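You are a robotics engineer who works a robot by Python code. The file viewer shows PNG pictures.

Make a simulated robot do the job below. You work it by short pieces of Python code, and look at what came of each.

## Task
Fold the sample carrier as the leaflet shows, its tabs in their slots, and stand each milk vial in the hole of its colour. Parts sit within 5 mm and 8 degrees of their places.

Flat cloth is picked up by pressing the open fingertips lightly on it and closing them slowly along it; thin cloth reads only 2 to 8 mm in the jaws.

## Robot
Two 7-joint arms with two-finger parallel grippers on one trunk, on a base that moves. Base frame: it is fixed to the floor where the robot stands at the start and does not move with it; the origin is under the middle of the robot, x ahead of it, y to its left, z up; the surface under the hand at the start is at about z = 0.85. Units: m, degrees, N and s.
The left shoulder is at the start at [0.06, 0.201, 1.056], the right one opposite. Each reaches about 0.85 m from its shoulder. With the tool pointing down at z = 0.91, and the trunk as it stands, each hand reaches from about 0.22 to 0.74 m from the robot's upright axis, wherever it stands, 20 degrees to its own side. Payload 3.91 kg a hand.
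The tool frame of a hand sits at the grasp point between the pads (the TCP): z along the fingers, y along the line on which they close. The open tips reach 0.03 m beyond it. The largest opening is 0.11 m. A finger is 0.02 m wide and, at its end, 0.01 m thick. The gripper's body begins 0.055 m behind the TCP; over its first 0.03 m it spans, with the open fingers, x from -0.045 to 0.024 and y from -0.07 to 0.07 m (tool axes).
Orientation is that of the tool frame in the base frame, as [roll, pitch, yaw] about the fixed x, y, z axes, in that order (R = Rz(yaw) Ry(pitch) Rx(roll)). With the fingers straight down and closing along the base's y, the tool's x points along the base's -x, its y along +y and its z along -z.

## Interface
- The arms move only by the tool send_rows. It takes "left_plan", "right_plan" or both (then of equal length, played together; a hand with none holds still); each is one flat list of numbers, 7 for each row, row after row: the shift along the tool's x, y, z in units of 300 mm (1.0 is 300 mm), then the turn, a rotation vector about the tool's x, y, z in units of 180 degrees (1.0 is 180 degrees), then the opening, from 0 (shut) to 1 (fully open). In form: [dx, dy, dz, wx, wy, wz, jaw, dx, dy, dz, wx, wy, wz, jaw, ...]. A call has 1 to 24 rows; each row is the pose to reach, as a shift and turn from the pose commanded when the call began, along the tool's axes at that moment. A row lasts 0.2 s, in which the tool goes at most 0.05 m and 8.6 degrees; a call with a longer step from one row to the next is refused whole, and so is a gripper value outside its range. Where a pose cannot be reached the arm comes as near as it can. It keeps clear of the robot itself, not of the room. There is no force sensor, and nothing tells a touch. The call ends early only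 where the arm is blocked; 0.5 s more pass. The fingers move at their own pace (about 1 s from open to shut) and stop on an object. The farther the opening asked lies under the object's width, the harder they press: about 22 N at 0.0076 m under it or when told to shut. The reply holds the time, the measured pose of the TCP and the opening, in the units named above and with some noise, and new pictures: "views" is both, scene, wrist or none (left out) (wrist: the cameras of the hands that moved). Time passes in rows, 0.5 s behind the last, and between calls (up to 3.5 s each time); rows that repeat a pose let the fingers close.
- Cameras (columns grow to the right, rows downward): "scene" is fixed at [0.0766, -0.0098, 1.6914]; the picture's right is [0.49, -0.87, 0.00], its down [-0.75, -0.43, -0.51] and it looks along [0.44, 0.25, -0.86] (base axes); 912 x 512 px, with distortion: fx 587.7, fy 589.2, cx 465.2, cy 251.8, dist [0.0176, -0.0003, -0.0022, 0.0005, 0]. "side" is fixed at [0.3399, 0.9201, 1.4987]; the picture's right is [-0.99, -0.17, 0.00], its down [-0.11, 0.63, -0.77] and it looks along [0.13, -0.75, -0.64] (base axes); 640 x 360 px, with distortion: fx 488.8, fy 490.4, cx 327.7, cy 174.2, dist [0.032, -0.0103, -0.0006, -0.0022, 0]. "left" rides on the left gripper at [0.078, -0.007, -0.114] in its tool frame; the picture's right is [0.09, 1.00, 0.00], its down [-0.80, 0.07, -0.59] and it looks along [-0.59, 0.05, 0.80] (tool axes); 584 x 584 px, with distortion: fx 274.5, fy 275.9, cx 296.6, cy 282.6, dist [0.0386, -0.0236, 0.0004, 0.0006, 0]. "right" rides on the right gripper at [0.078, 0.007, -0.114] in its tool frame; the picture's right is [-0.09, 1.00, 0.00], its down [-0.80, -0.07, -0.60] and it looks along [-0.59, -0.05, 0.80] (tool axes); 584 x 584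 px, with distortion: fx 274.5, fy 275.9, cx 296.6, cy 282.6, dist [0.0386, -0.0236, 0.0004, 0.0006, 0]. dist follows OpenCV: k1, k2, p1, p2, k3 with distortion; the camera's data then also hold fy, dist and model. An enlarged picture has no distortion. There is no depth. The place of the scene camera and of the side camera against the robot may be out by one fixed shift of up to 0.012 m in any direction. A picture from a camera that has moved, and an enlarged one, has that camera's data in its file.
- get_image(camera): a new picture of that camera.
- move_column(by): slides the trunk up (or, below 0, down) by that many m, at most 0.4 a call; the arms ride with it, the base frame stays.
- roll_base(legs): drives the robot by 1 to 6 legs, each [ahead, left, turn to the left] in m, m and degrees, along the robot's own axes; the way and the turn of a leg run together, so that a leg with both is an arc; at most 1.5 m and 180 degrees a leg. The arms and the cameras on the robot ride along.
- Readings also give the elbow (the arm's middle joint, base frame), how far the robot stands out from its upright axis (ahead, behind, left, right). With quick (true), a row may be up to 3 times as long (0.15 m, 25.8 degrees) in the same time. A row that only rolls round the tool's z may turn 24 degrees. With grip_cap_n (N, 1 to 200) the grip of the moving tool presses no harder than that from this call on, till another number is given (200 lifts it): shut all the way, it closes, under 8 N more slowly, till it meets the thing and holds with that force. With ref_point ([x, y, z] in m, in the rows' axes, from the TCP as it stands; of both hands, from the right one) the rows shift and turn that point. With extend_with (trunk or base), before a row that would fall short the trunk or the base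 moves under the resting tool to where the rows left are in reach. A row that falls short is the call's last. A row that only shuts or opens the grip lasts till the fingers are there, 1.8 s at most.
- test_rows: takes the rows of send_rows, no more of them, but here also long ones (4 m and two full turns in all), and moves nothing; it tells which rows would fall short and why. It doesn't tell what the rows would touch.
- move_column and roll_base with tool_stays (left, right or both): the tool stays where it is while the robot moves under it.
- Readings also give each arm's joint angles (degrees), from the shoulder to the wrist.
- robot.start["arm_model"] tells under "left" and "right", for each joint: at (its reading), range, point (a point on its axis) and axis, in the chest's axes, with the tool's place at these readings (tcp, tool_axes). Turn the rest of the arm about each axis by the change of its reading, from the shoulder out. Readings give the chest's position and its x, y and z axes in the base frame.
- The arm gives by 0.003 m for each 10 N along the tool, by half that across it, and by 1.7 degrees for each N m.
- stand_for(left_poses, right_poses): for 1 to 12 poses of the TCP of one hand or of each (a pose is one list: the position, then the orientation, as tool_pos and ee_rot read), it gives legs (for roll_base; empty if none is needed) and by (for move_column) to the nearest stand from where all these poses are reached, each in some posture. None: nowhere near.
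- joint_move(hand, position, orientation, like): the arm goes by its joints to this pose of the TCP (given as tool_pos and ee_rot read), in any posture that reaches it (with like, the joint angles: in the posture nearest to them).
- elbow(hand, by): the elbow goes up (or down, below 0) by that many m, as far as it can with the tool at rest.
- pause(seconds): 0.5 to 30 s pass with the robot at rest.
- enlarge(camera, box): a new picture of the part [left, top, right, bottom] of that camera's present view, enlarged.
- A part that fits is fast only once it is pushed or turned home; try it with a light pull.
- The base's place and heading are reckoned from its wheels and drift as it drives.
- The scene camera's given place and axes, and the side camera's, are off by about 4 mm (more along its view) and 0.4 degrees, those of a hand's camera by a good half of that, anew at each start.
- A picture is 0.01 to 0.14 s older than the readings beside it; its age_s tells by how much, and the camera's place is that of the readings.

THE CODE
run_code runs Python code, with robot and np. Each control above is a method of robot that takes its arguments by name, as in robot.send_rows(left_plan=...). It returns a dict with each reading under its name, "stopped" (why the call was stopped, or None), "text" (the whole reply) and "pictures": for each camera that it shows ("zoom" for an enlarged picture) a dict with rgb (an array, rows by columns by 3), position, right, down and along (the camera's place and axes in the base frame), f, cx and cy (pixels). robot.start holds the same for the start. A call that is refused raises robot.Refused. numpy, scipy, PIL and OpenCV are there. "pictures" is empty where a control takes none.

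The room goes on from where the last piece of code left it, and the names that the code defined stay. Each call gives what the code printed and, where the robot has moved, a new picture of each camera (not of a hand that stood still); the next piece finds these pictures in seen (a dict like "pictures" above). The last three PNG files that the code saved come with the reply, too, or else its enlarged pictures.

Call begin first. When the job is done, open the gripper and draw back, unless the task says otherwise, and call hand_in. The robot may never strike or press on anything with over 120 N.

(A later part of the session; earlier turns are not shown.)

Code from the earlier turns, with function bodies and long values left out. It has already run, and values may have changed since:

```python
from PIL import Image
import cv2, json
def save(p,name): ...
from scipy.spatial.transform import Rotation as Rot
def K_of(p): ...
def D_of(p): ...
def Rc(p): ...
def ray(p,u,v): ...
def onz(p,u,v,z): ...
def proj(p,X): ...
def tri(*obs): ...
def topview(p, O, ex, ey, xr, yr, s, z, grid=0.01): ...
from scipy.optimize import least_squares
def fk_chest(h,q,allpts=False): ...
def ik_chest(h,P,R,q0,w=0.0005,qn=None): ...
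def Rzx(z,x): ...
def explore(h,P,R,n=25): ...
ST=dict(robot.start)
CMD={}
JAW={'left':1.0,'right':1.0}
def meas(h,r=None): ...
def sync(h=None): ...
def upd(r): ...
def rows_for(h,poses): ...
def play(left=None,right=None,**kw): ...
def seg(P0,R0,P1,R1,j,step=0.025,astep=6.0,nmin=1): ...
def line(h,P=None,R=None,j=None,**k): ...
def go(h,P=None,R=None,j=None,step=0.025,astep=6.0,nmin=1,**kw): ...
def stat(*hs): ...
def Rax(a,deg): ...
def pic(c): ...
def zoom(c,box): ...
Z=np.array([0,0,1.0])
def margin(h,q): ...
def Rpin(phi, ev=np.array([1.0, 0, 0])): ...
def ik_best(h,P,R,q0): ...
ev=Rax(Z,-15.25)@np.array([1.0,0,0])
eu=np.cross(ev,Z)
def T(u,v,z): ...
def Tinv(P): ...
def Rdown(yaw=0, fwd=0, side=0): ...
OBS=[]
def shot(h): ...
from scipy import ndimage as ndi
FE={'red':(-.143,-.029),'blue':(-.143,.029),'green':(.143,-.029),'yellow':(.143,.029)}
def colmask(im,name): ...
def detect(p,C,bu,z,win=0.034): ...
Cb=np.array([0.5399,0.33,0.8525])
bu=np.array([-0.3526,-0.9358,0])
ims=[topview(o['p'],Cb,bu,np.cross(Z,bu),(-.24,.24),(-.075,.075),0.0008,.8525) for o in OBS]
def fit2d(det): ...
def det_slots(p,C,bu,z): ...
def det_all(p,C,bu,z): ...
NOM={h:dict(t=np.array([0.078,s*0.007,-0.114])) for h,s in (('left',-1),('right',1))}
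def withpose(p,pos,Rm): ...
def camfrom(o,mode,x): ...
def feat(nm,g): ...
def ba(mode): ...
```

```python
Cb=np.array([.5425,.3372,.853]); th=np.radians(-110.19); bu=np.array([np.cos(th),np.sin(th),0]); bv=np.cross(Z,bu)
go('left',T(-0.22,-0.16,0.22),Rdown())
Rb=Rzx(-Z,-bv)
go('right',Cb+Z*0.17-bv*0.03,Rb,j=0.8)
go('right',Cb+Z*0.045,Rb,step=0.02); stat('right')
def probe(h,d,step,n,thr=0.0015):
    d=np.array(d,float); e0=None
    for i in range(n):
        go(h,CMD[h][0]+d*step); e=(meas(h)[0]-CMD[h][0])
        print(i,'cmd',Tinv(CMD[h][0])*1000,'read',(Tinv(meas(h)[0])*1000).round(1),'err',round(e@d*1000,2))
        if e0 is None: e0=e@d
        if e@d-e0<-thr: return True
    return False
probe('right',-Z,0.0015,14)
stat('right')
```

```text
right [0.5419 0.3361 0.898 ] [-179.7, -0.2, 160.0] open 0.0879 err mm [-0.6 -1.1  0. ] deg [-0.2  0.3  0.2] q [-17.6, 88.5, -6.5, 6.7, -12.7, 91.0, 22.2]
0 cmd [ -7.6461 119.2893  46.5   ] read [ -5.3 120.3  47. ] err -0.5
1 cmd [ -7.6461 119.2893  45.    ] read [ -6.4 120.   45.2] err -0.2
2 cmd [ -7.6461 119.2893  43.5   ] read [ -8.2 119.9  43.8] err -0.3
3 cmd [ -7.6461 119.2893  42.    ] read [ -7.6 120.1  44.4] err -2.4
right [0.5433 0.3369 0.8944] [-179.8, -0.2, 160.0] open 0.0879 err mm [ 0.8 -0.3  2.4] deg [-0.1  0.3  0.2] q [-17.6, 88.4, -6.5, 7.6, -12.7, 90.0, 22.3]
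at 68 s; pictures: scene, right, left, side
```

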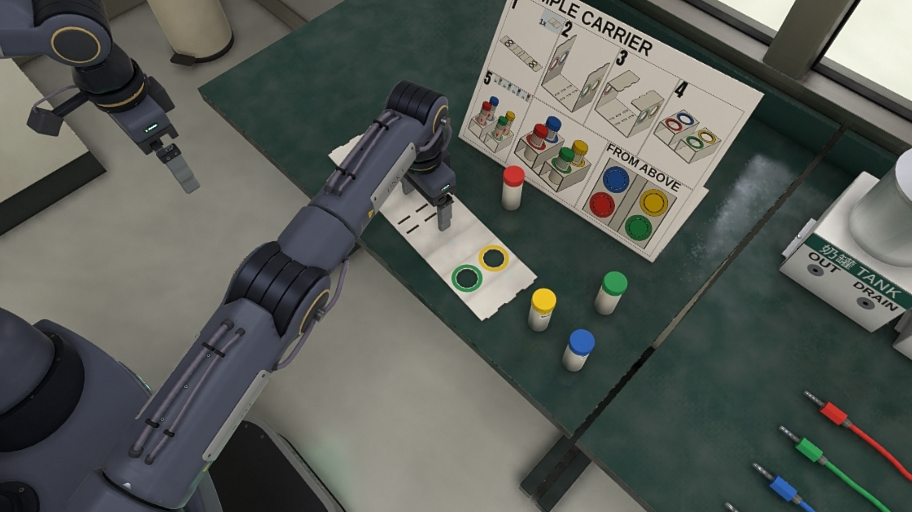

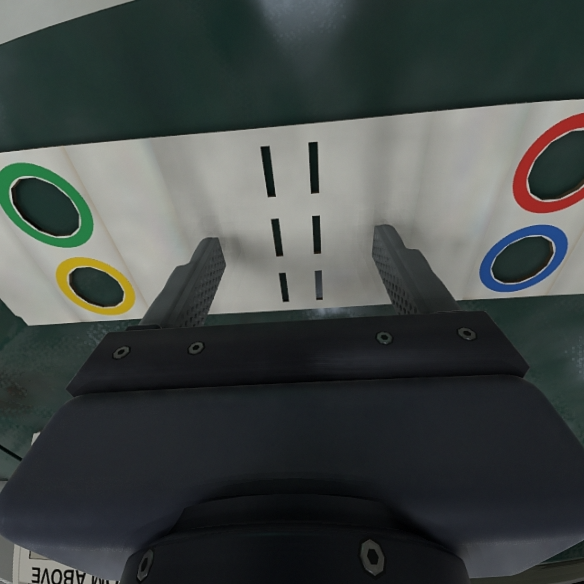

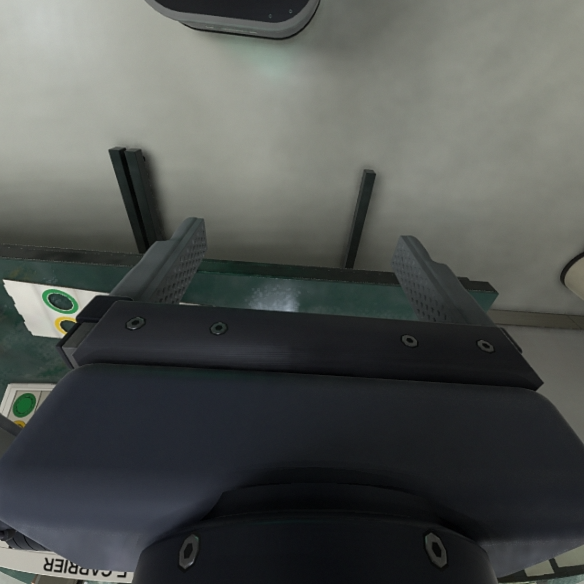

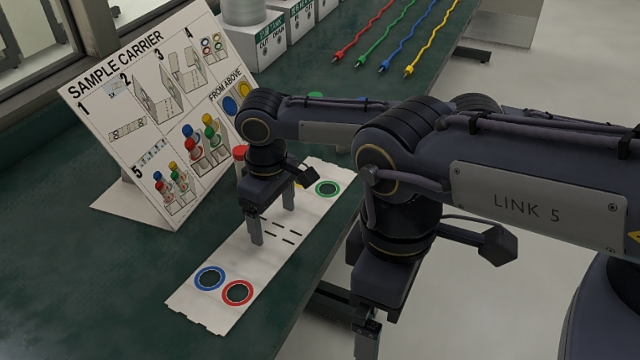

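```python
G=[.1432,.0289,.0122,.0389]
def pnp(p,det):
    obj=np.array([[*feat(k,G),0] for k in det],float); img=np.array([det[k][0] for k in det],float)
    ok,rv,tv=cv2.solvePnP(obj,img,K_of(p),D_of(p),flags=cv2.SOLVEPNP_IPPE)
    rv,tv=cv2.solvePnPRefineLM(obj,img,K_of(p),D_of(p),rv,tv)
    R=cv2.Rodrigues(rv)[0]; e=cv2.projectPoints(obj,rv,tv,K_of(p),D_of(p))[0][:,0]-img
    return -R.T@tv[:,0],R.T,np.sqrt((e**2).mean())
go('right',Cb+Z*0.042-bv*0.012+bu*0.008,Rb)
for i in range(8):
    r=go('right',CMD['right'][0]-Z*0.0015); p=pic('right'); d=det_all(p,Cb,bu,.853); c,Rr,e=pnp(p,d)
    print(i,'cmd z',round(CMD['right'][0][2],4),'read',ST['right_tool_pos'],'cam',p['position'],'pnp',c*1000,len(d),round(e,2),ST['right_joint angles'])
```

```text
0 cmd z 0.8935 read [0.5278, 0.3319, 0.8953] cam [0.4579 0.366  1.0101] pnp [  0.898  -90.2732 155.6099] 8 0.32 [-18.4, 79.8, -6.6, 25.0, -12.9, 81.5, 24.0]
1 cmd z 0.892 read [0.53, 0.3334, 0.8927] cam [0.4584 0.3656 1.0063] pnp [  0.1548 -90.3684 152.875 ] 8 0.27 [-18.4, 80.0, -6.6, 25.1, -12.9, 81.2, 24.1]
2 cmd z 0.8905 read [0.5283, 0.3328, 0.891] cam [0.4582 0.3665 1.0045] pnp [  1.1252 -90.4372 151.4102] 8 0.36 [-18.3, 79.9, -6.6, 25.5, -12.9, 80.9, 24.1]
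3 cmd z 0.889 read [0.5305, 0.3346, 0.8908] cam [0.4594 0.3655 1.0035] pnp [  0.6506 -90.1745 150.2216] 8 0.34 [-18.2, 80.2, -6.6, 25.0, -12.9, 81.0, 24.0]
4 cmd z 0.8875 read [0.5294, 0.3343, 0.8878] cam [0.4587 0.3659 1.0027] pnp [  0.3914 -89.5642 148.0882] 8 0.33 [-18.1, 80.6, -6.6, 24.6, -12.9, 81.1, 24.0]
5 cmd z 0.886 read [0.5293, 0.334, 0.8877] cam [0.4587 0.3667 1.0011] pnp [ -0.1152 -89.6405 147.2562] 8 0.33 [-18.2, 80.7, -6.6, 24.6, -12.9, 80.9, 24.0]
6 cmd z 0.8845 read [0.5294, 0.3341, 0.8869] cam [0.4584 0.3659 0.9996] pnp [  0.3518 -89.8634 146.1264] 8 0.41 [-18.1, 80.6, -6.7, 24.9, -12.9, 80.7, 24.0]
7 cmd z 0.883 read [0.5283, 0.3335, 0.8853] cam [0.4588 0.3657 0.9987] pnp [  0.4134 -91.1975 144.4613] 6 0.06 [-18.1, 80.4, -6.7, 25.6, -12.9, 80.2, 24.1]
at 73 s; pictures: scene, right, side
```

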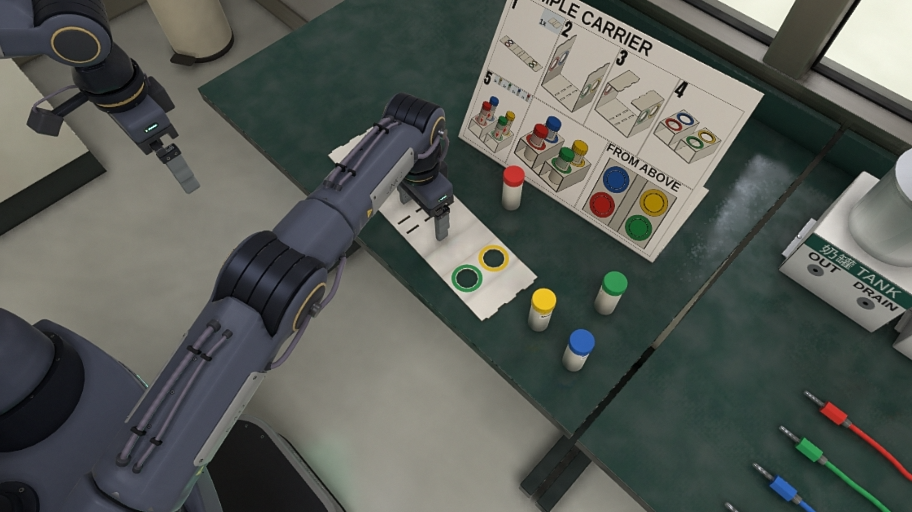

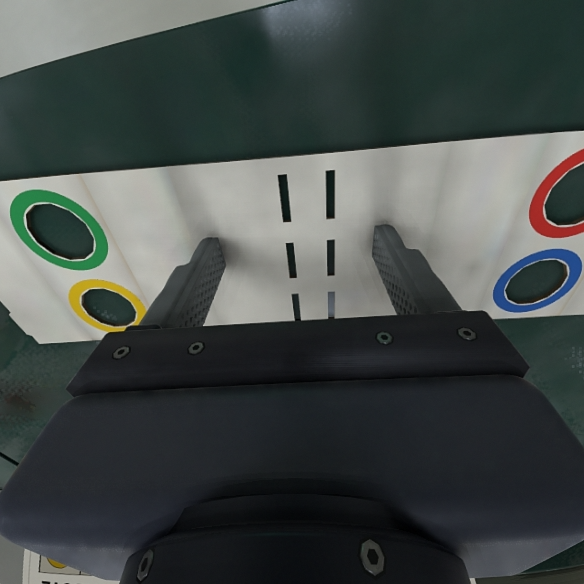

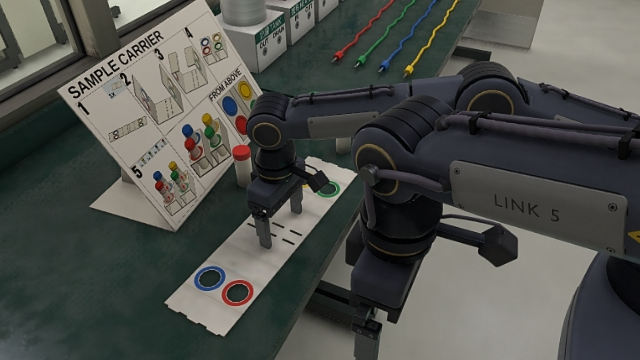

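```python
for i in range(4):
    r=go('right',CMD['right'][0]-Z*0.0012); p=pic('right'); d=det_all(p,Cb,bu,.853); c,Rr,e=pnp(p,d)
    print(i,'cmd z',round(CMD['right'][0][2],4),'read',ST['right_tool_pos'],ST['right_ee_rot'],'cam',p['position'],'pnp',c*1000,len(d),round(e,2),ST['right_joint angles'])
```

```text
0 cmd z 0.8818 read [0.5299, 0.3341, 0.8833] [-179.7, -0.2, 160.0] cam [0.4581 0.3653 0.998 ] pnp [ -0.0074 -90.769  143.5499] 6 0.07 [-18.1, 80.6, -6.7, 25.5, -12.9, 80.2, 24.2]
1 cmd z 0.8806 read [0.5297, 0.3338, 0.883] [-179.8, -0.1, 160.0] cam [0.4578 0.3648 0.9976] pnp [  0.2559 -90.6246 143.3356] 6 0.06 [-18.1, 80.5, -6.7, 25.8, -12.9, 79.9, 24.1]
2 cmd z 0.8794 read [0.5301, 0.3337, 0.8829] [-179.9, -0.1, 160.0] cam [0.4576 0.3665 0.9961] pnp [  0.4946 -90.66   143.1577] 6 0.06 [-18.0, 80.7, -6.6, 25.5, -12.8, 80.0, 24.0]
3 cmd z 0.8782 read [0.5304, 0.3337, 0.8828] [-179.9, -0.1, 160.0] cam [0.4578 0.3665 0.9961] pnp [  0.5124 -90.4622 143.2371] 6 0.05 [-18.0, 80.9, -6.6, 25.0, -12.8, 80.2, 24.0]
at 75 s; pictures: scene, side
```

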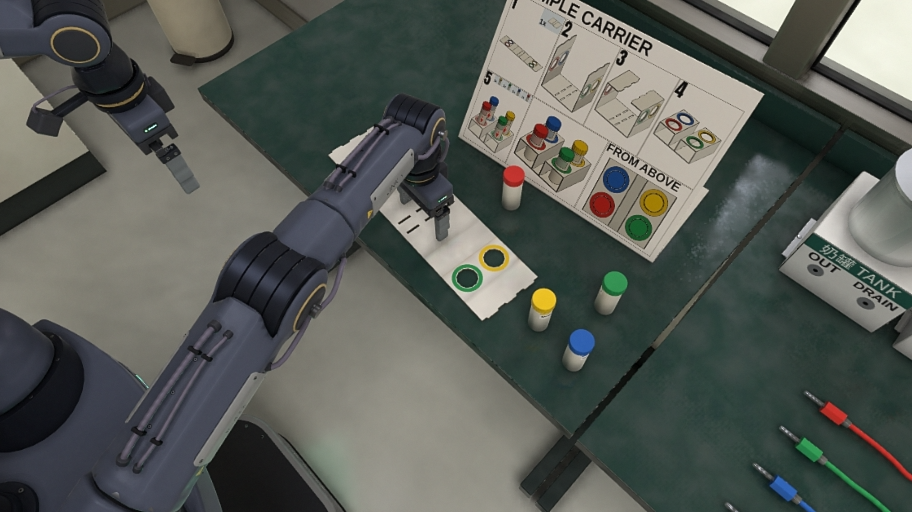

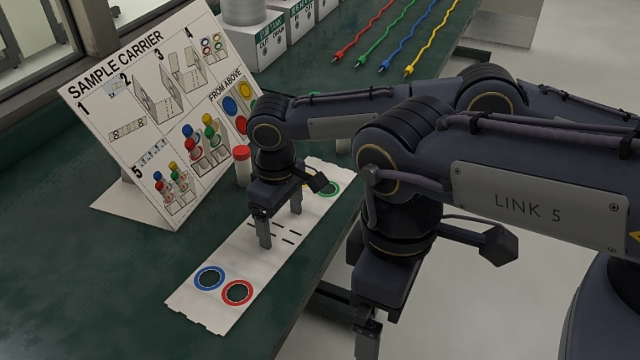

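```python
P,R=CMD['right']; P=P.copy(); P[2]=0.879
go('right',P)
go('right',P-ev*0.030-eu*0.006,Rax(Z,1.7)@R,step=0.004); stat('right')
p=pic('right'); C1=Cb-ev*.03-eu*.006; d=det_all(p,C1,Rax(Z,1.7)@bu,.853); print(len(d),pnp(p,d)[0]*1000, fit2d(d))
```

```text
right [0.5016 0.3467 0.8835] [-179.9, 0.2, 161.7] open 0.0879 err mm [ 0.5 -0.8  4.5] deg [-0.2 -0.2  0.2] q [-20.3, 72.8, -6.8, 42.7, -13.3, 71.2, 25.8]
6 [  0.945  -97.3746 142.3704] (array([0.5202, 0.3474]), np.float64(-1.9117267448701392))
at 77 s; pictures: scene, right, side
```

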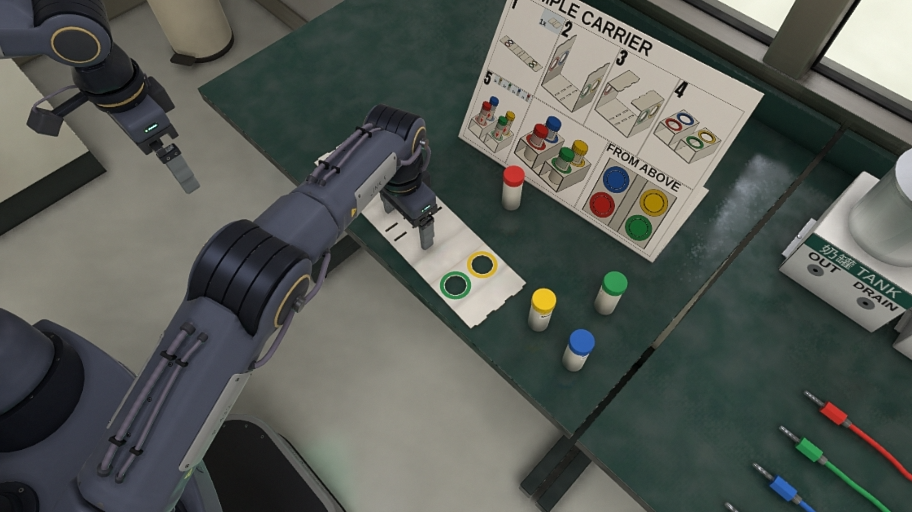

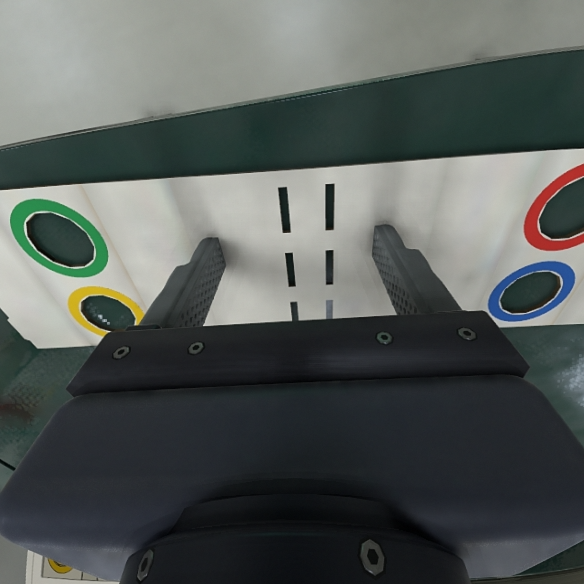

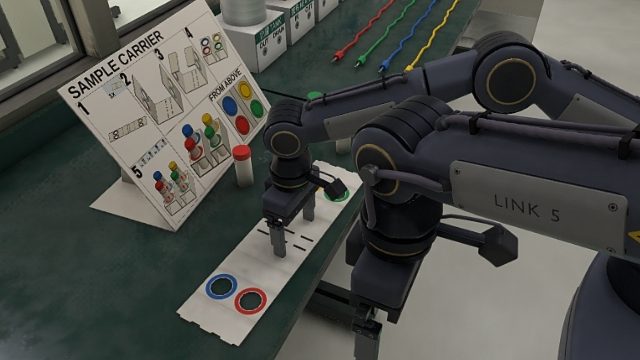

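```python
def hd(th): return np.array([np.cos(th),np.sin(th),0])
c,th=fit2d(d); Cb=np.array([*c,.853]); bu=hd(th); bv=np.cross(Z,bu); print(Tinv(Cb),np.degrees(th))
def drag(h,dv,du,dth,at=0.02,press=0.0022,z0=0.8815):
    Rb=Rzx(-Z,-bv); P=Cb+bv*at; P[2]=z0+0.012
    go(h,np.array([*CMD[h][0][:2],P[2]])); go(h,P,Rb)
    P[2]=z0-press; go(h,P,step=0.004)
    Rr=Rax(Z,dth); P1=Cb+ev*dv+eu*du+Rr@(P-Cb)
    go(h,P1,Rr@Rb,step=0.003); stat(h)
    go(h,P1+Z*0.012,step=0.004)
    return Cb+ev*dv+eu*du,Rr@bu
C1,b1=drag('right',-0.040,-0.010,4.5)
go('right',T(0.0,0.03,0.13),Rdown(0,5,0))
p=pic('right'); d=det_all(p,C1,b1,.853); c,th=fit2d(d); Cb=np.array([*c,.853]); bu=hd(th); bv=np.cross(Z,bu); print(len(d),Tinv(Cb),np.degrees(th))
Image.fromarray(topview(p,T(0,0,0),eu,ev,(-.27,.27),(-.05,.15),0.0005,.851)).save('z1.png')
```

```text
[-0.0116  0.0951  0.003 ] -109.53387406334208
right [0.5029 0.3621 0.8829] [179.9, 0.3, 164.9] open 0.0878 err mm [-0.7 -0.3  3.6] deg [ 0.  -0.3 -0.1] q [-21.4, 74.1, -6.4, 41.0, -13.5, 71.8, 23.9]
9 [-0.0189  0.0624  0.003 ] -106.23694564694605
at 85 s; pictures: scene, right, side, z1.png
```

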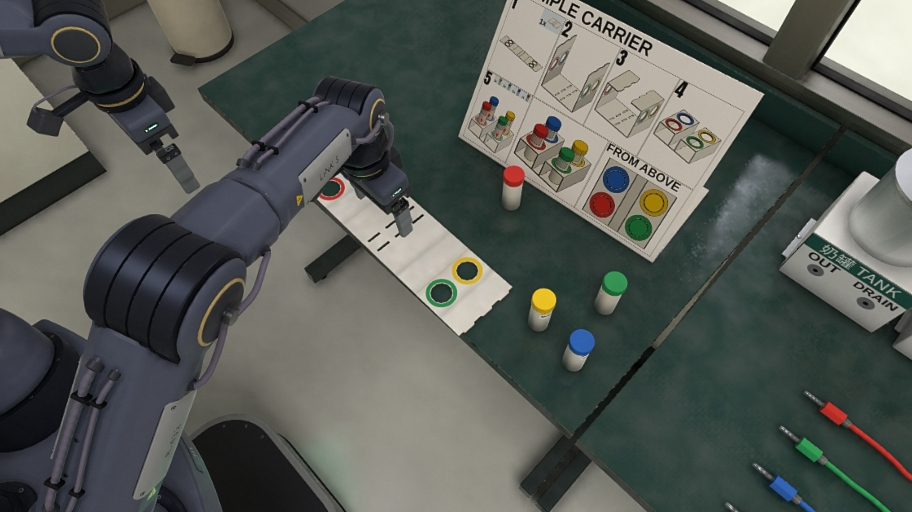

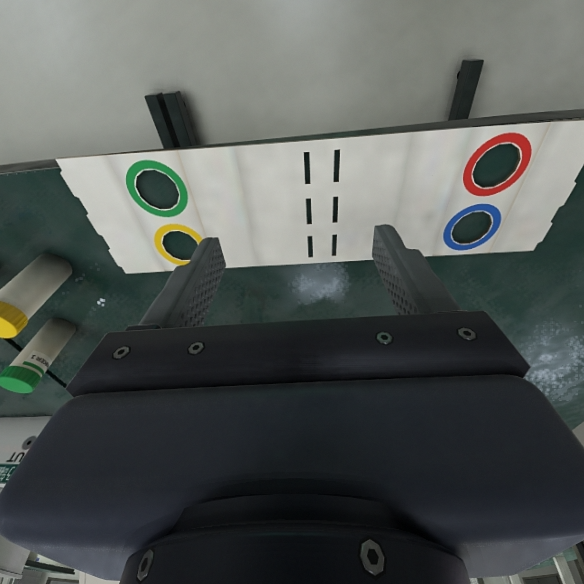

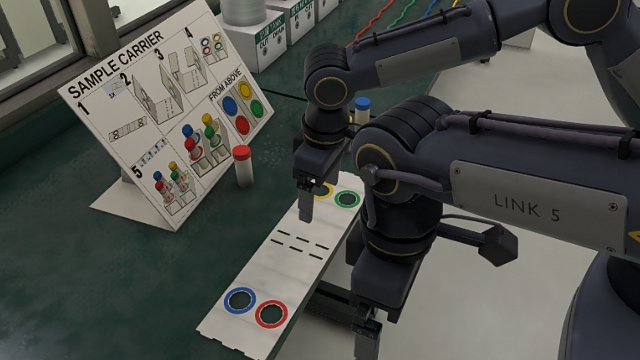

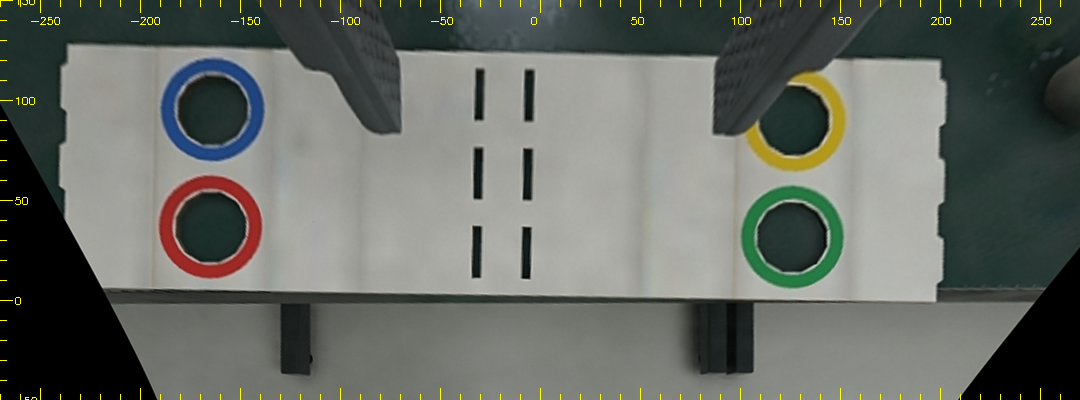

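```python
C1,b1=drag('right',-0.031,-0.005,1.4)
go('right',T(0.0,0.01,0.13),Rdown(0,5,0))
p=pic('right'); d=det_all(p,C1,b1,.853); c,th=fit2d(d); Cb=np.array([*c,.853]); bu=hd(th); bv=np.cross(Z,bu); print(len(d),Tinv(Cb),np.degrees(th))
Image.fromarray(topview(p,T(0,0,0),eu,ev,(-.29,.27),(-.05,.15),0.0005,.851)).save('z1.png')
```

```text
right [0.481  0.3701 0.8831] [180.0, 0.4, 164.9] open 0.0879 err mm [-0.3 -0.7  3.8] deg [-0.1 -0.4 -0.3] q [-23.0, 69.6, -7.0, 51.0, -13.5, 66.8, 25.9]
9 [-0.0249  0.0382  0.003 ] -105.44098406278087
at 93 s; pictures: scene, right, side, z1.png
```

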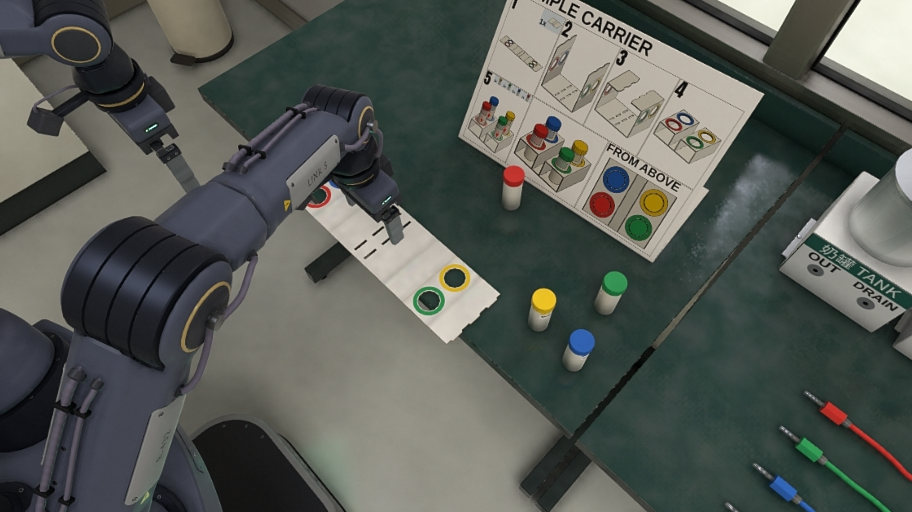

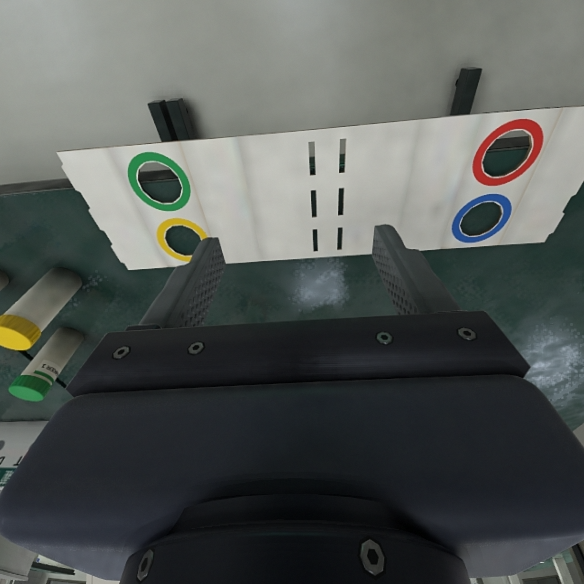

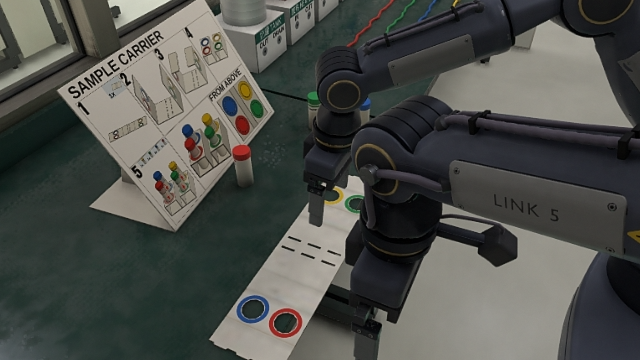

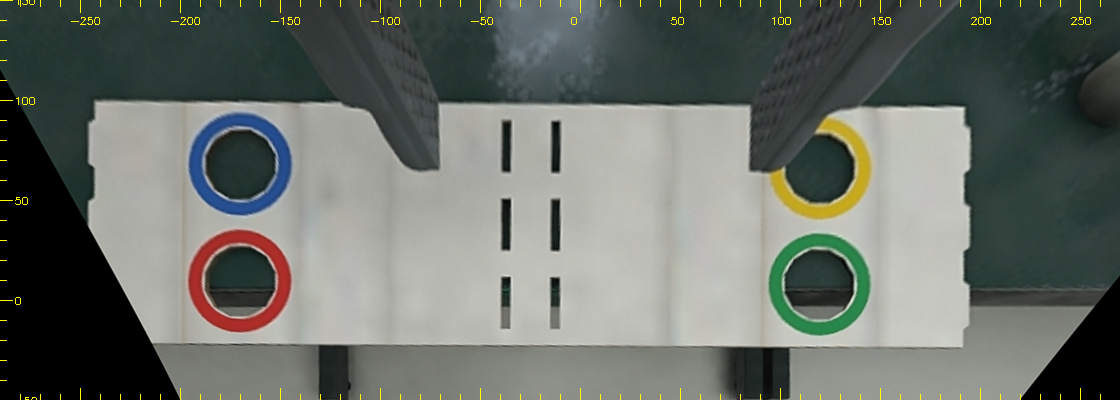

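```python
def chest(): return np.array(ST['chest position']),np.array(ST['chest axes'])
def ikw(h,P,R,q0,best=True):
    c,A=chest(); return ik_best(h,A@(P-c),A@R,np.array(q0,float)) if best else ik_chest(h,A@(P-c),A@R,np.array(q0,float))[:2]
def fkw(h,q):
    c,A=chest(); P,R,pts=fk_chest(h,q,True); return A.T@P+c,A.T@R,pts@A+c
def eul(R): return [float(x) for x in Rot.from_matrix(R).as_euler('xyz',degrees=True)]
def B(u,v,z): return np.array([Cb[0],Cb[1],0.85])+bu*u+bv*v+Z*z    # blank frame, z from table top
def Binv(P): d=np.array(P)-np.array([Cb[0],Cb[1],0.85]); return np.array([d@bu,d@bv,d[2]])
def Rp(phi): return Rpin(phi,bv)
go('right',T(0.12,-0.12,0.20),Rdown())
QR=[25,88,36,116,-19,-99,119.]; QL=[-25,88,-36,116,19,-99,-119.]
def simj(h,q1):
    q0=np.array(ST[h+'_joint angles'])
    for s in np.linspace(0,1,9):
        P,R,pts=fkw(h,q0+(q1-q0)*s); print('  tip',Tinv(P+R[:,2]*.03).round(3),'wrist',Tinv(pts[5]).round(3),'elbow',Tinv(pts[3]).round(3))
for nm,h,P,R,q0 in [('R ready','right',B(.13,-.13,.12),Rp(180),[25,88,36,116,-19,-99,29]),('R pinch','right',B(.0975,-.068,.002),Rp(180),[25,88,36,116,-19,-99,29]),('R back','right',B(.0975,-.11,.002),Rp(180),[25,88,36,116,-19,-99,29]),('R up','right',B(.0695,-.068,.03),Rp(90),QR),('L ready','left',B(-.15,-.13,.12),Rp(90),QL)]:
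    q,e=ikw(h,P,R,q0); print(nm,q.round(0),round(e,4),round(margin(h,q)),Tinv(fkw(h,q)[2][3]))
    if 'ready' in nm: simj(h,q)
```

```text
R ready [ 45.  85.  56. 138. -20. -96.   6.] 0.0 14 [ 0.4123 -0.2638  0.1543]
  tip [ 0.119 -0.121  0.17 ] wrist [ 0.118 -0.122  0.405] elbow [ 0.234 -0.389  0.52 ]
  tip [ 0.076 -0.093  0.093] wrist [ 0.106 -0.116  0.325] elbow [ 0.232 -0.342  0.499]
  tip [ 0.028 -0.083  0.031] wrist [ 0.1   -0.125  0.25 ] elbow [ 0.242 -0.298  0.468]
  tip [-0.019 -0.085 -0.006] wrist [ 0.098 -0.148  0.188] elbow [ 0.262 -0.261  0.428]
  tip [-0.057 -0.088 -0.011] wrist [ 0.096 -0.179  0.142] elbow [ 0.289 -0.235  0.381]
  tip [-0.072 -0.082  0.013] wrist [ 0.094 -0.214  0.115] elbow [ 0.322 -0.221  0.328]
  tip [-0.052 -0.069  0.054] wrist [ 0.093 -0.247  0.104] elbow [ 0.355 -0.221  0.271]
  tip [ 0.009 -0.057  0.095] wrist [ 0.095 -0.275  0.107] elbow [ 0.387 -0.236  0.212]
  tip [ 0.105 -0.062  0.12 ] wrist [ 0.104 -0.297  0.12 ] elbow [ 0.412 -0.264  0.154]
R pinch [ 31.  89.  35. 114. -24. -94.  29.] 0.0 21 [ 0.3443 -0.2128  0.1521]
R back [ 37.  95.  37. 121. -32. -98.  21.] 0.0 17 [ 0.3609 -0.2343  0.1107]
R up [ 30.  92.  43. 115. -23. -95. 111.] 0.0 20 [ 0.3346 -0.2099  0.1404]
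L ready [ -62.   85.  -58.  139.   26.  -82. -134.] 0.0 13 [ 0.0448 -0.342   0.3355]
  tip [-0.221 -0.164  0.192] wrist [-0.222 -0.164  0.427] elbow [-0.326 -0.442  0.524]
  tip [-0.165 -0.135  0.122] wrist [-0.191 -0.15   0.355] elbow [-0.299 -0.394  0.518]
  tip [-0.126 -0.119  0.059] wrist [-0.165 -0.154  0.288] elbow [-0.261 -0.352  0.508]
  tip [-0.11  -0.108  0.005] wrist [-0.147 -0.17   0.228] elbow [-0.214 -0.321  0.493]
  tip [-0.119 -0.097 -0.032] wrist [-0.139 -0.195  0.18 ] elbow [-0.16  -0.302  0.472]
  tip [-0.146 -0.082 -0.043] wrist [-0.141 -0.223  0.145] elbow [-0.104 -0.295  0.446]
  tip [-0.176 -0.066 -0.02 ] wrist [-0.15  -0.251  0.124] elbow [-0.049 -0.3    0.415]
  tip [-0.191 -0.055  0.039] wrist [-0.163 -0.275  0.116] elbow [ 0.001 -0.316  0.378]
  tip [-0.175 -0.061  0.12 ] wrist [-0.176 -0.296  0.12 ] elbow [ 0.045 -0.342  0.336]
at 96 s; pictures: scene, right, side
```

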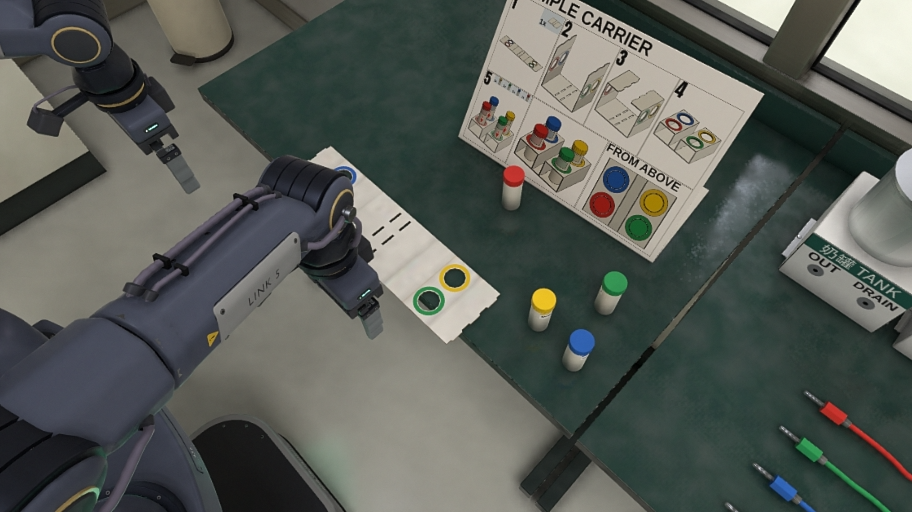

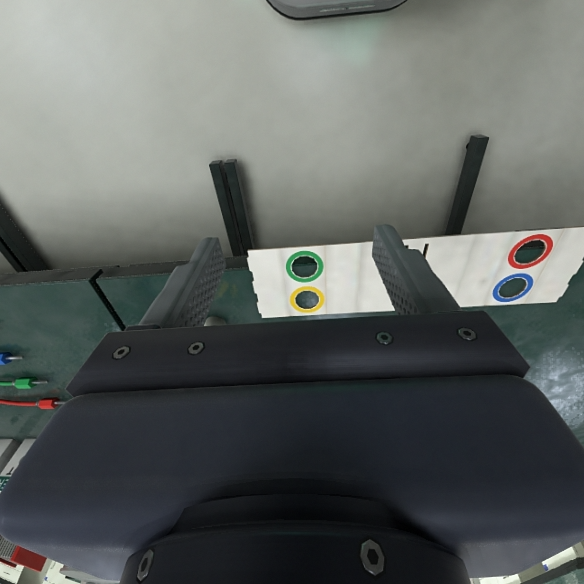

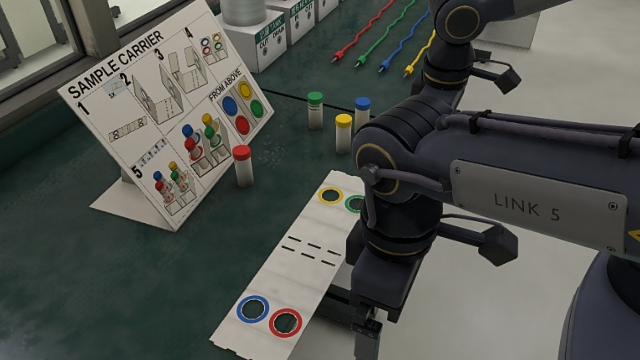

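```python
def jm(h,P,R,q0,best=True):
    q,e=ikw(h,P,R,q0,best); 
    r=upd(robot.joint_move(hand=h,position=[float(x) for x in P],orientation=eul(R),like=[float(x) for x in q]))
    CMD[h]=(np.array(P,float),R); print('wanted',q.round(0)); 
    if r.get('stopped'): print(r['text']); sync(h)
    stat(h); return r
r=jm('right',B(.15,-.13,.14),Rp(180),[25,88,36,116,-19,-99,29]); print(r['text'])
```

```text
wanted [ 43.  72.  54. 140. -13. -96.  17.]
right [0.3042 0.2652 0.9905] [90.1, -0.2, 74.5] open 0.0879 err mm [0.6 0.  0.5] deg [ 0.2  0.  -0.1] q [41.9, 70.1, 53.4, 140.8, -11.2, -96.2, 18.6]
clock: 100.3
left_tool_pos: [0.3261, 0.6174, 1.0716]
left_ee_rot: [-179.9, 0.1, 164.7]
left_opening: 0.1101
left_joint angles: [-12.5, 10.0, 0.6, 103.3, -20.5, 72.3, 20.4]
left_elbow: [0.0831, 0.7908, 1.3706]
right_tool_pos: [0.3042, 0.2652, 0.9905]
right_ee_rot: [90.1, -0.2, 74.5]
right_opening: 0.0879
right_joint angles: [41.9, 70.1, 53.4, 140.8, -11.2, -96.2, 18.6]
right_elbow: [0.0593, 0.03, 1.0878]
trunk travel left (down, up): [-0.5, 0.09]
robot x, y, heading: [-0.1116, 0.5333, -15.5]
stands out: [0.5, 0.287, 0.372, 0.516]
chest position: [-0.1096, 0.5303, 1.0548]
chest axes: [[0.9639, -0.2661, -0.0016], [0.2661, 0.9639, 0.0002], [0.0015, -0.0006, 1.0]]
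at 100 s; pictures: scene, right, side
```

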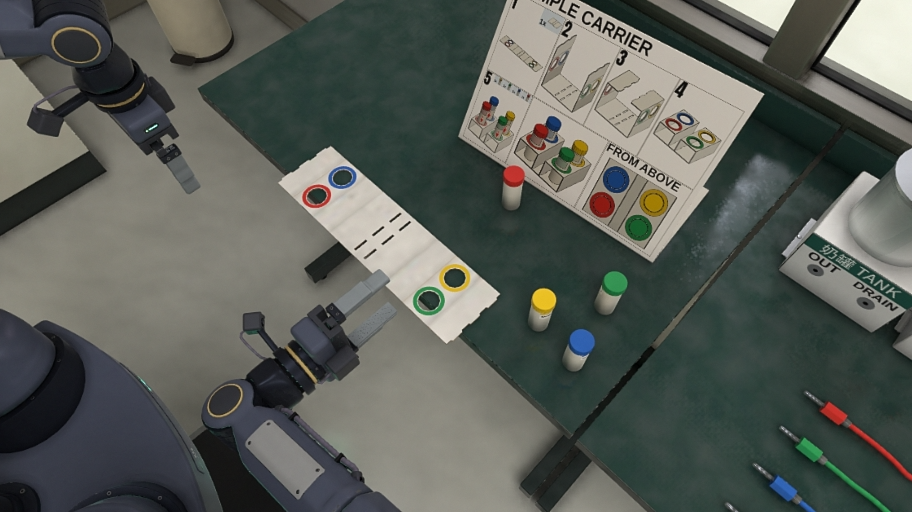

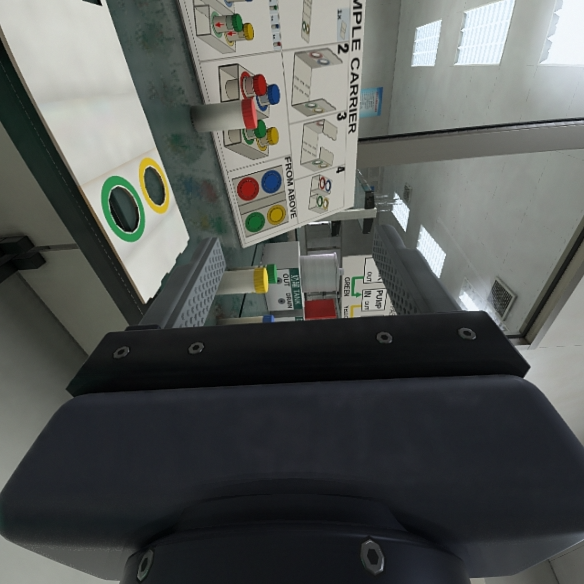

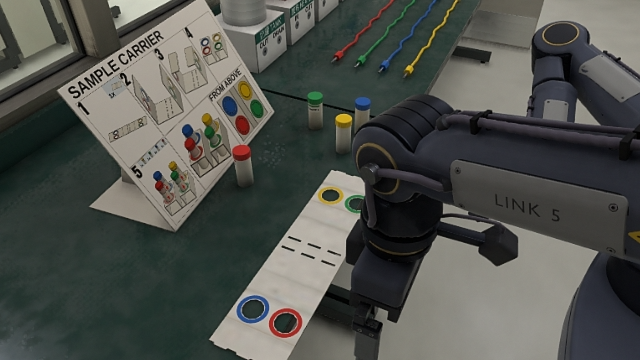

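```python
r=jm('left',B(-.17,-.13,.14),Rp(0),[-43,72,-54,140,13,-96,-17])
go('right',B(.0965,-.105,.002),Rp(180),j=0.28); stat('right')
go('left',B(-.16,-.125,.04),Rp(90)); stat('left')
save(zoom('right',[200,140,400,340]),'z1.png')
```

```text
wanted [  1.  45.   1. 141.   0. -96.  69.]
left [0.3887 0.5732 0.9907] [-90.1, 0.2, -105.5] open 0.1101 err mm [-0.1 -0.4  0.7] deg [ 0.2  0.  -0.1] q [2.1, 44.7, 3.4, 141.7, 0.3, -96.3, 67.5]
right [0.3434 0.311  0.8532] [89.8, -0.3, 74.4] open 0.0311 err mm [1.5 0.9 1.2] deg [ 0.2 -0.3 -0.2] q [34.2, 93.0, 35.3, 119.9, -29.4, -99.4, 23.7]
left [0.3925 0.5634 0.8889] [177.2, -89.7, -12.6] open 0.1101 err mm [ 1.6  0.7 -1.1] deg [0.1 0.3 0. ] q [29.2, 72.4, 20.6, 131.2, -21.8, -103.3, 133.5]
at 110 s; pictures: scene, right, left, side, z1.png
```

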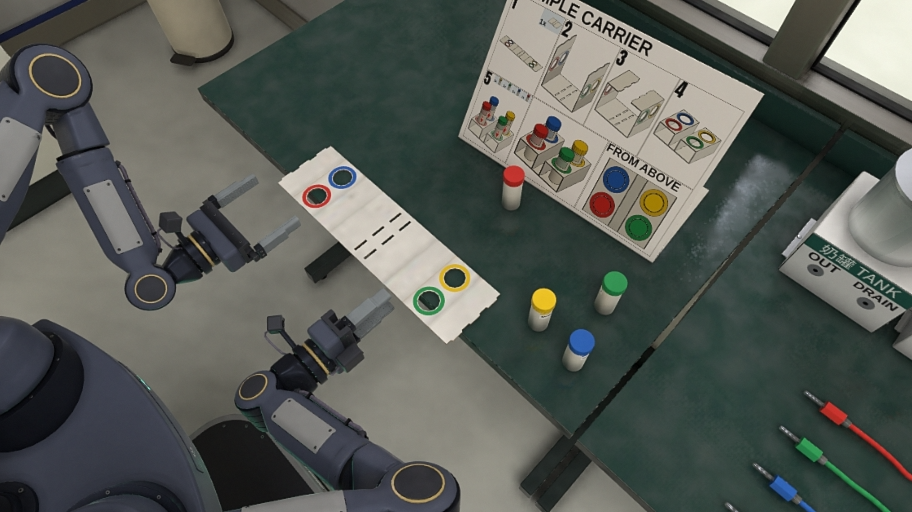

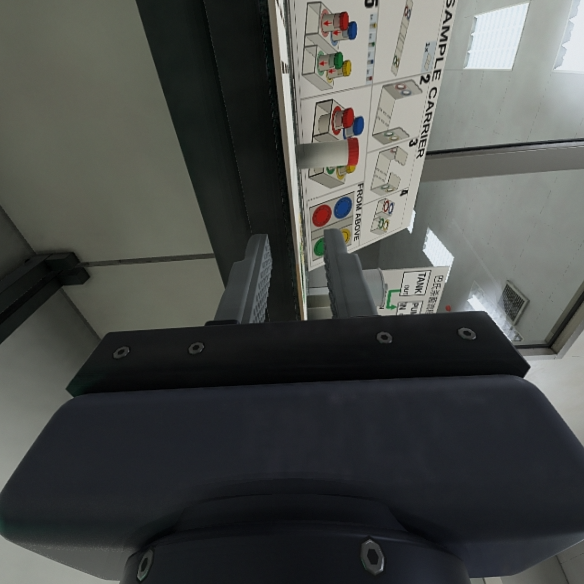

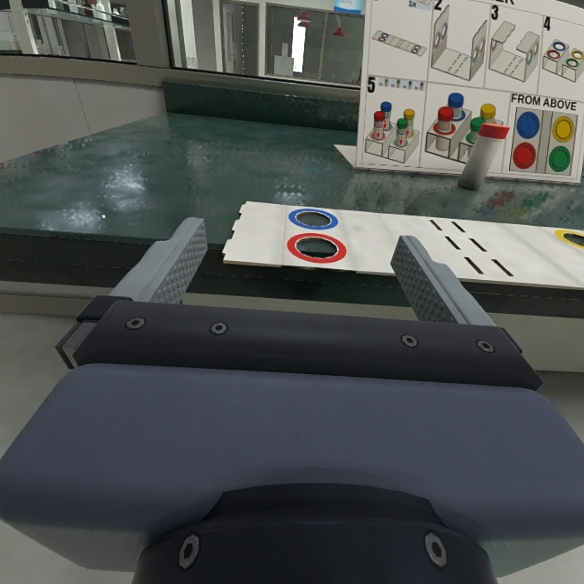

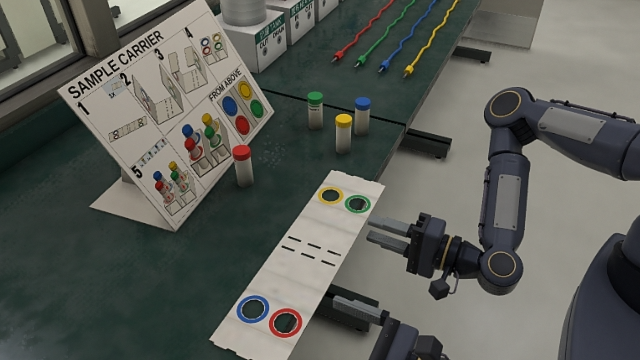

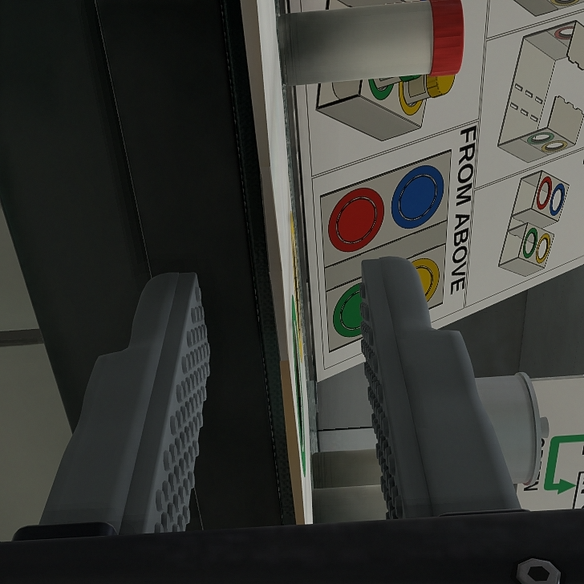

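```python
go('right',B(.0965,-.069,.002),step=0.008); stat('right')
save(zoom('right',[200,140,400,340]),'z1.png')
go('right',j=0.0); go('right',nmin=2); stat('right')
save(zoom('right',[200,140,400,340]),'z2.png')
save(zoom('scene',[330,230,470,350]),'z3.png')
```

```text
right [0.3768 0.3009 0.8542] [90.0, -0.2, 74.6] open 0.0311 err mm [0.2 0.4 2.2] deg [ 0.2 -0.1  0. ] q [33.6, 91.2, 37.7, 114.9, -26.7, -93.3, 25.3]
right [0.3763 0.3003 0.852 ] [90.1, -0.1, 74.6] open 0.0022 err mm [-0.3 -0.2  0. ] deg [0.1 0.1 0. ] q [33.6, 91.3, 37.6, 114.9, -26.7, -93.4, 25.3]
at 113 s; pictures: scene, right, left, side, z1.png, z2.png, z3.png
```

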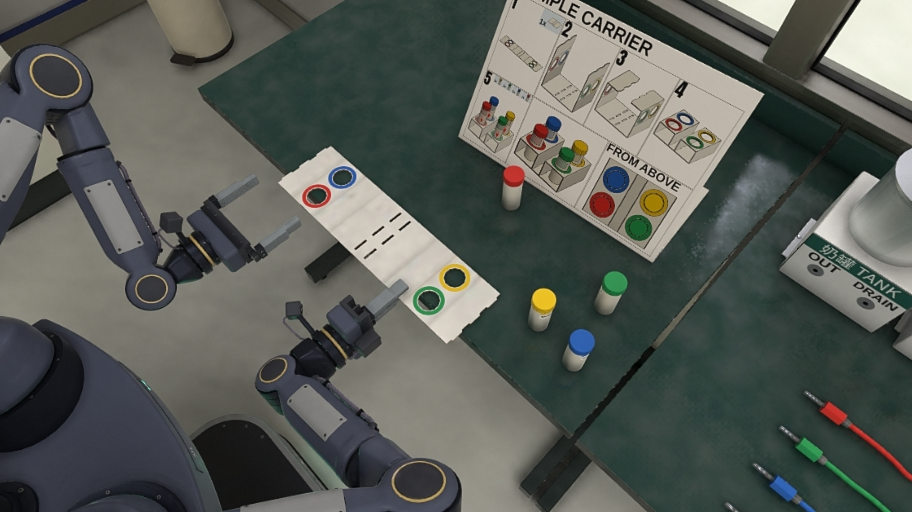

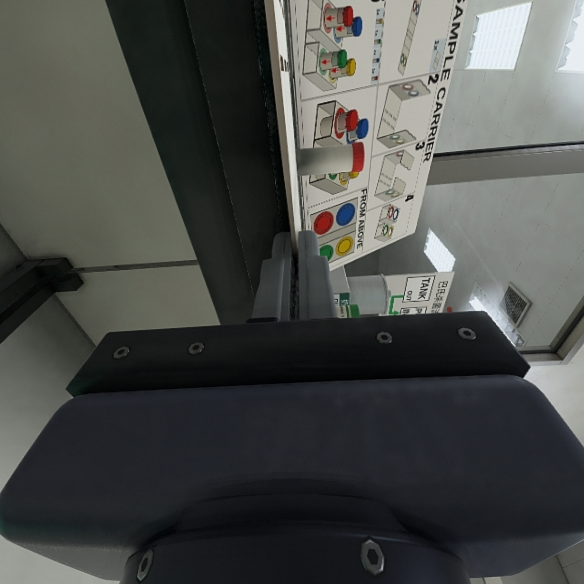

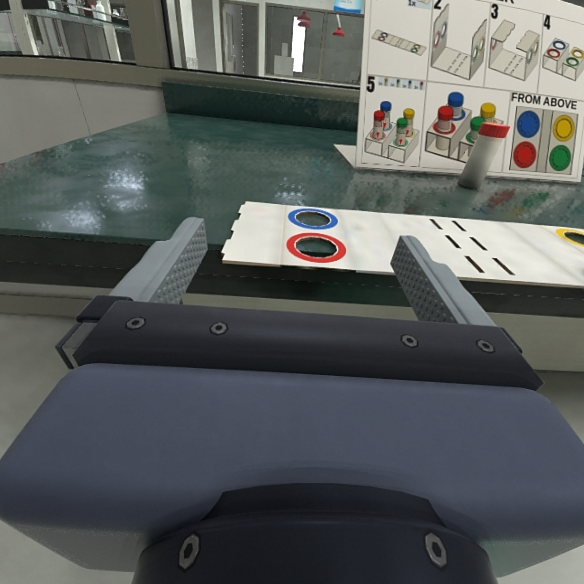

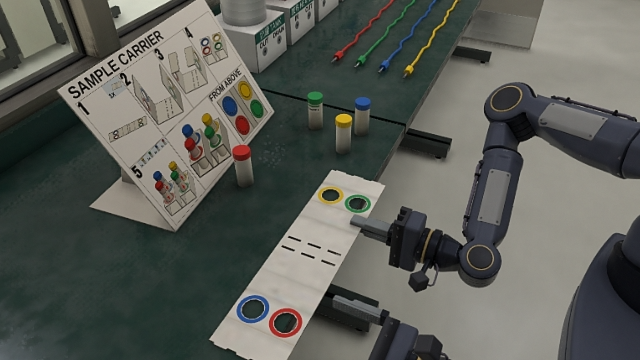

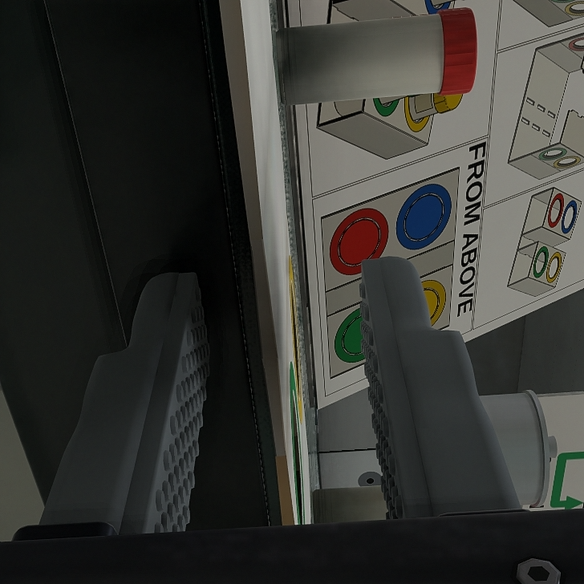

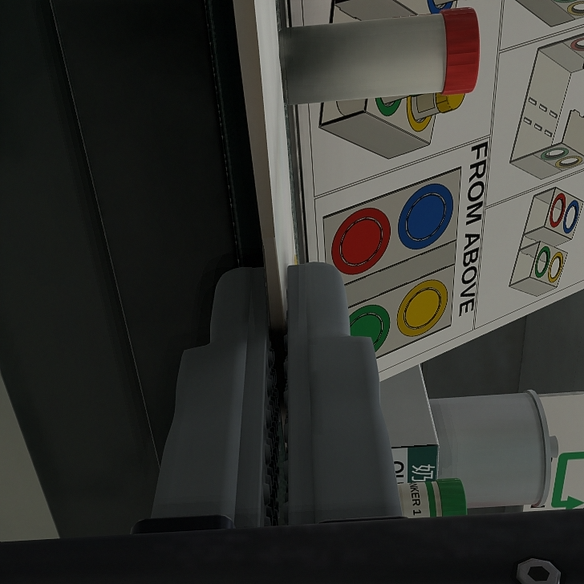

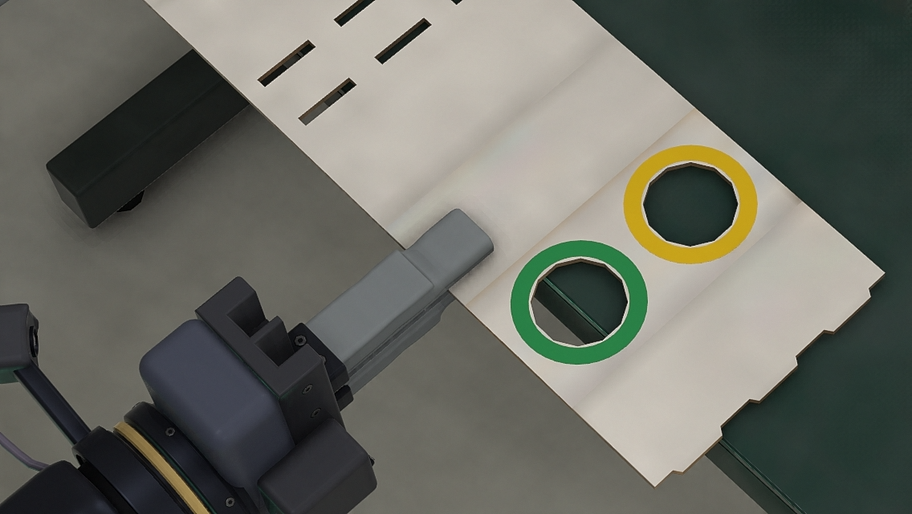

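```python
go('left',B(-.15,-.135,.05),Rax(Z,-28)@Rp(90),j=0.5)
def arc(h,H,deg,astep=4.0,j=None):
    # turn the tool about the line through H along bv; deg>0: counter-clockwise as the robot sees it
    P0,R0=CMD[h]; n=max(1,int(np.ceil(abs(deg)/astep))); out=[]
    for k in range(1,n+1):
        Rr=Rax(-bv,deg*k/n); out.append((H+Rr@(P0-H),Rr@R0,JAW[h] if j is None else j))
    return out
HR=B(.0695,0,.002)
print(Binv(arc('right',HR,45)[-1][0]))
play(right=arc('right',HR,45)); stat()
save(zoom('scene',[300,170,500,350]),'z3.png')
```

```text
[ 0.0886 -0.069   0.0211]
left [0.3786 0.5567 0.9005] [28.5, -89.9, 107.8] open 0.0548 err mm [-0.   1.   0.5] deg [-0.1 -0.  -0.3] q [33.7, 58.9, 9.5, 129.8, -52.9, -79.2, 150.5]
right [0.3782 0.3089 0.8719] [89.9, 45.1, 74.3] open 0.0022 err mm [-0.5  0.8  0.8] deg [-0.1 -0.  -0.2] q [20.4, 81.9, 28.8, 116.6, -14.4, -99.5, -6.9]
at 117 s; pictures: scene, right, left, side, z3.png
```

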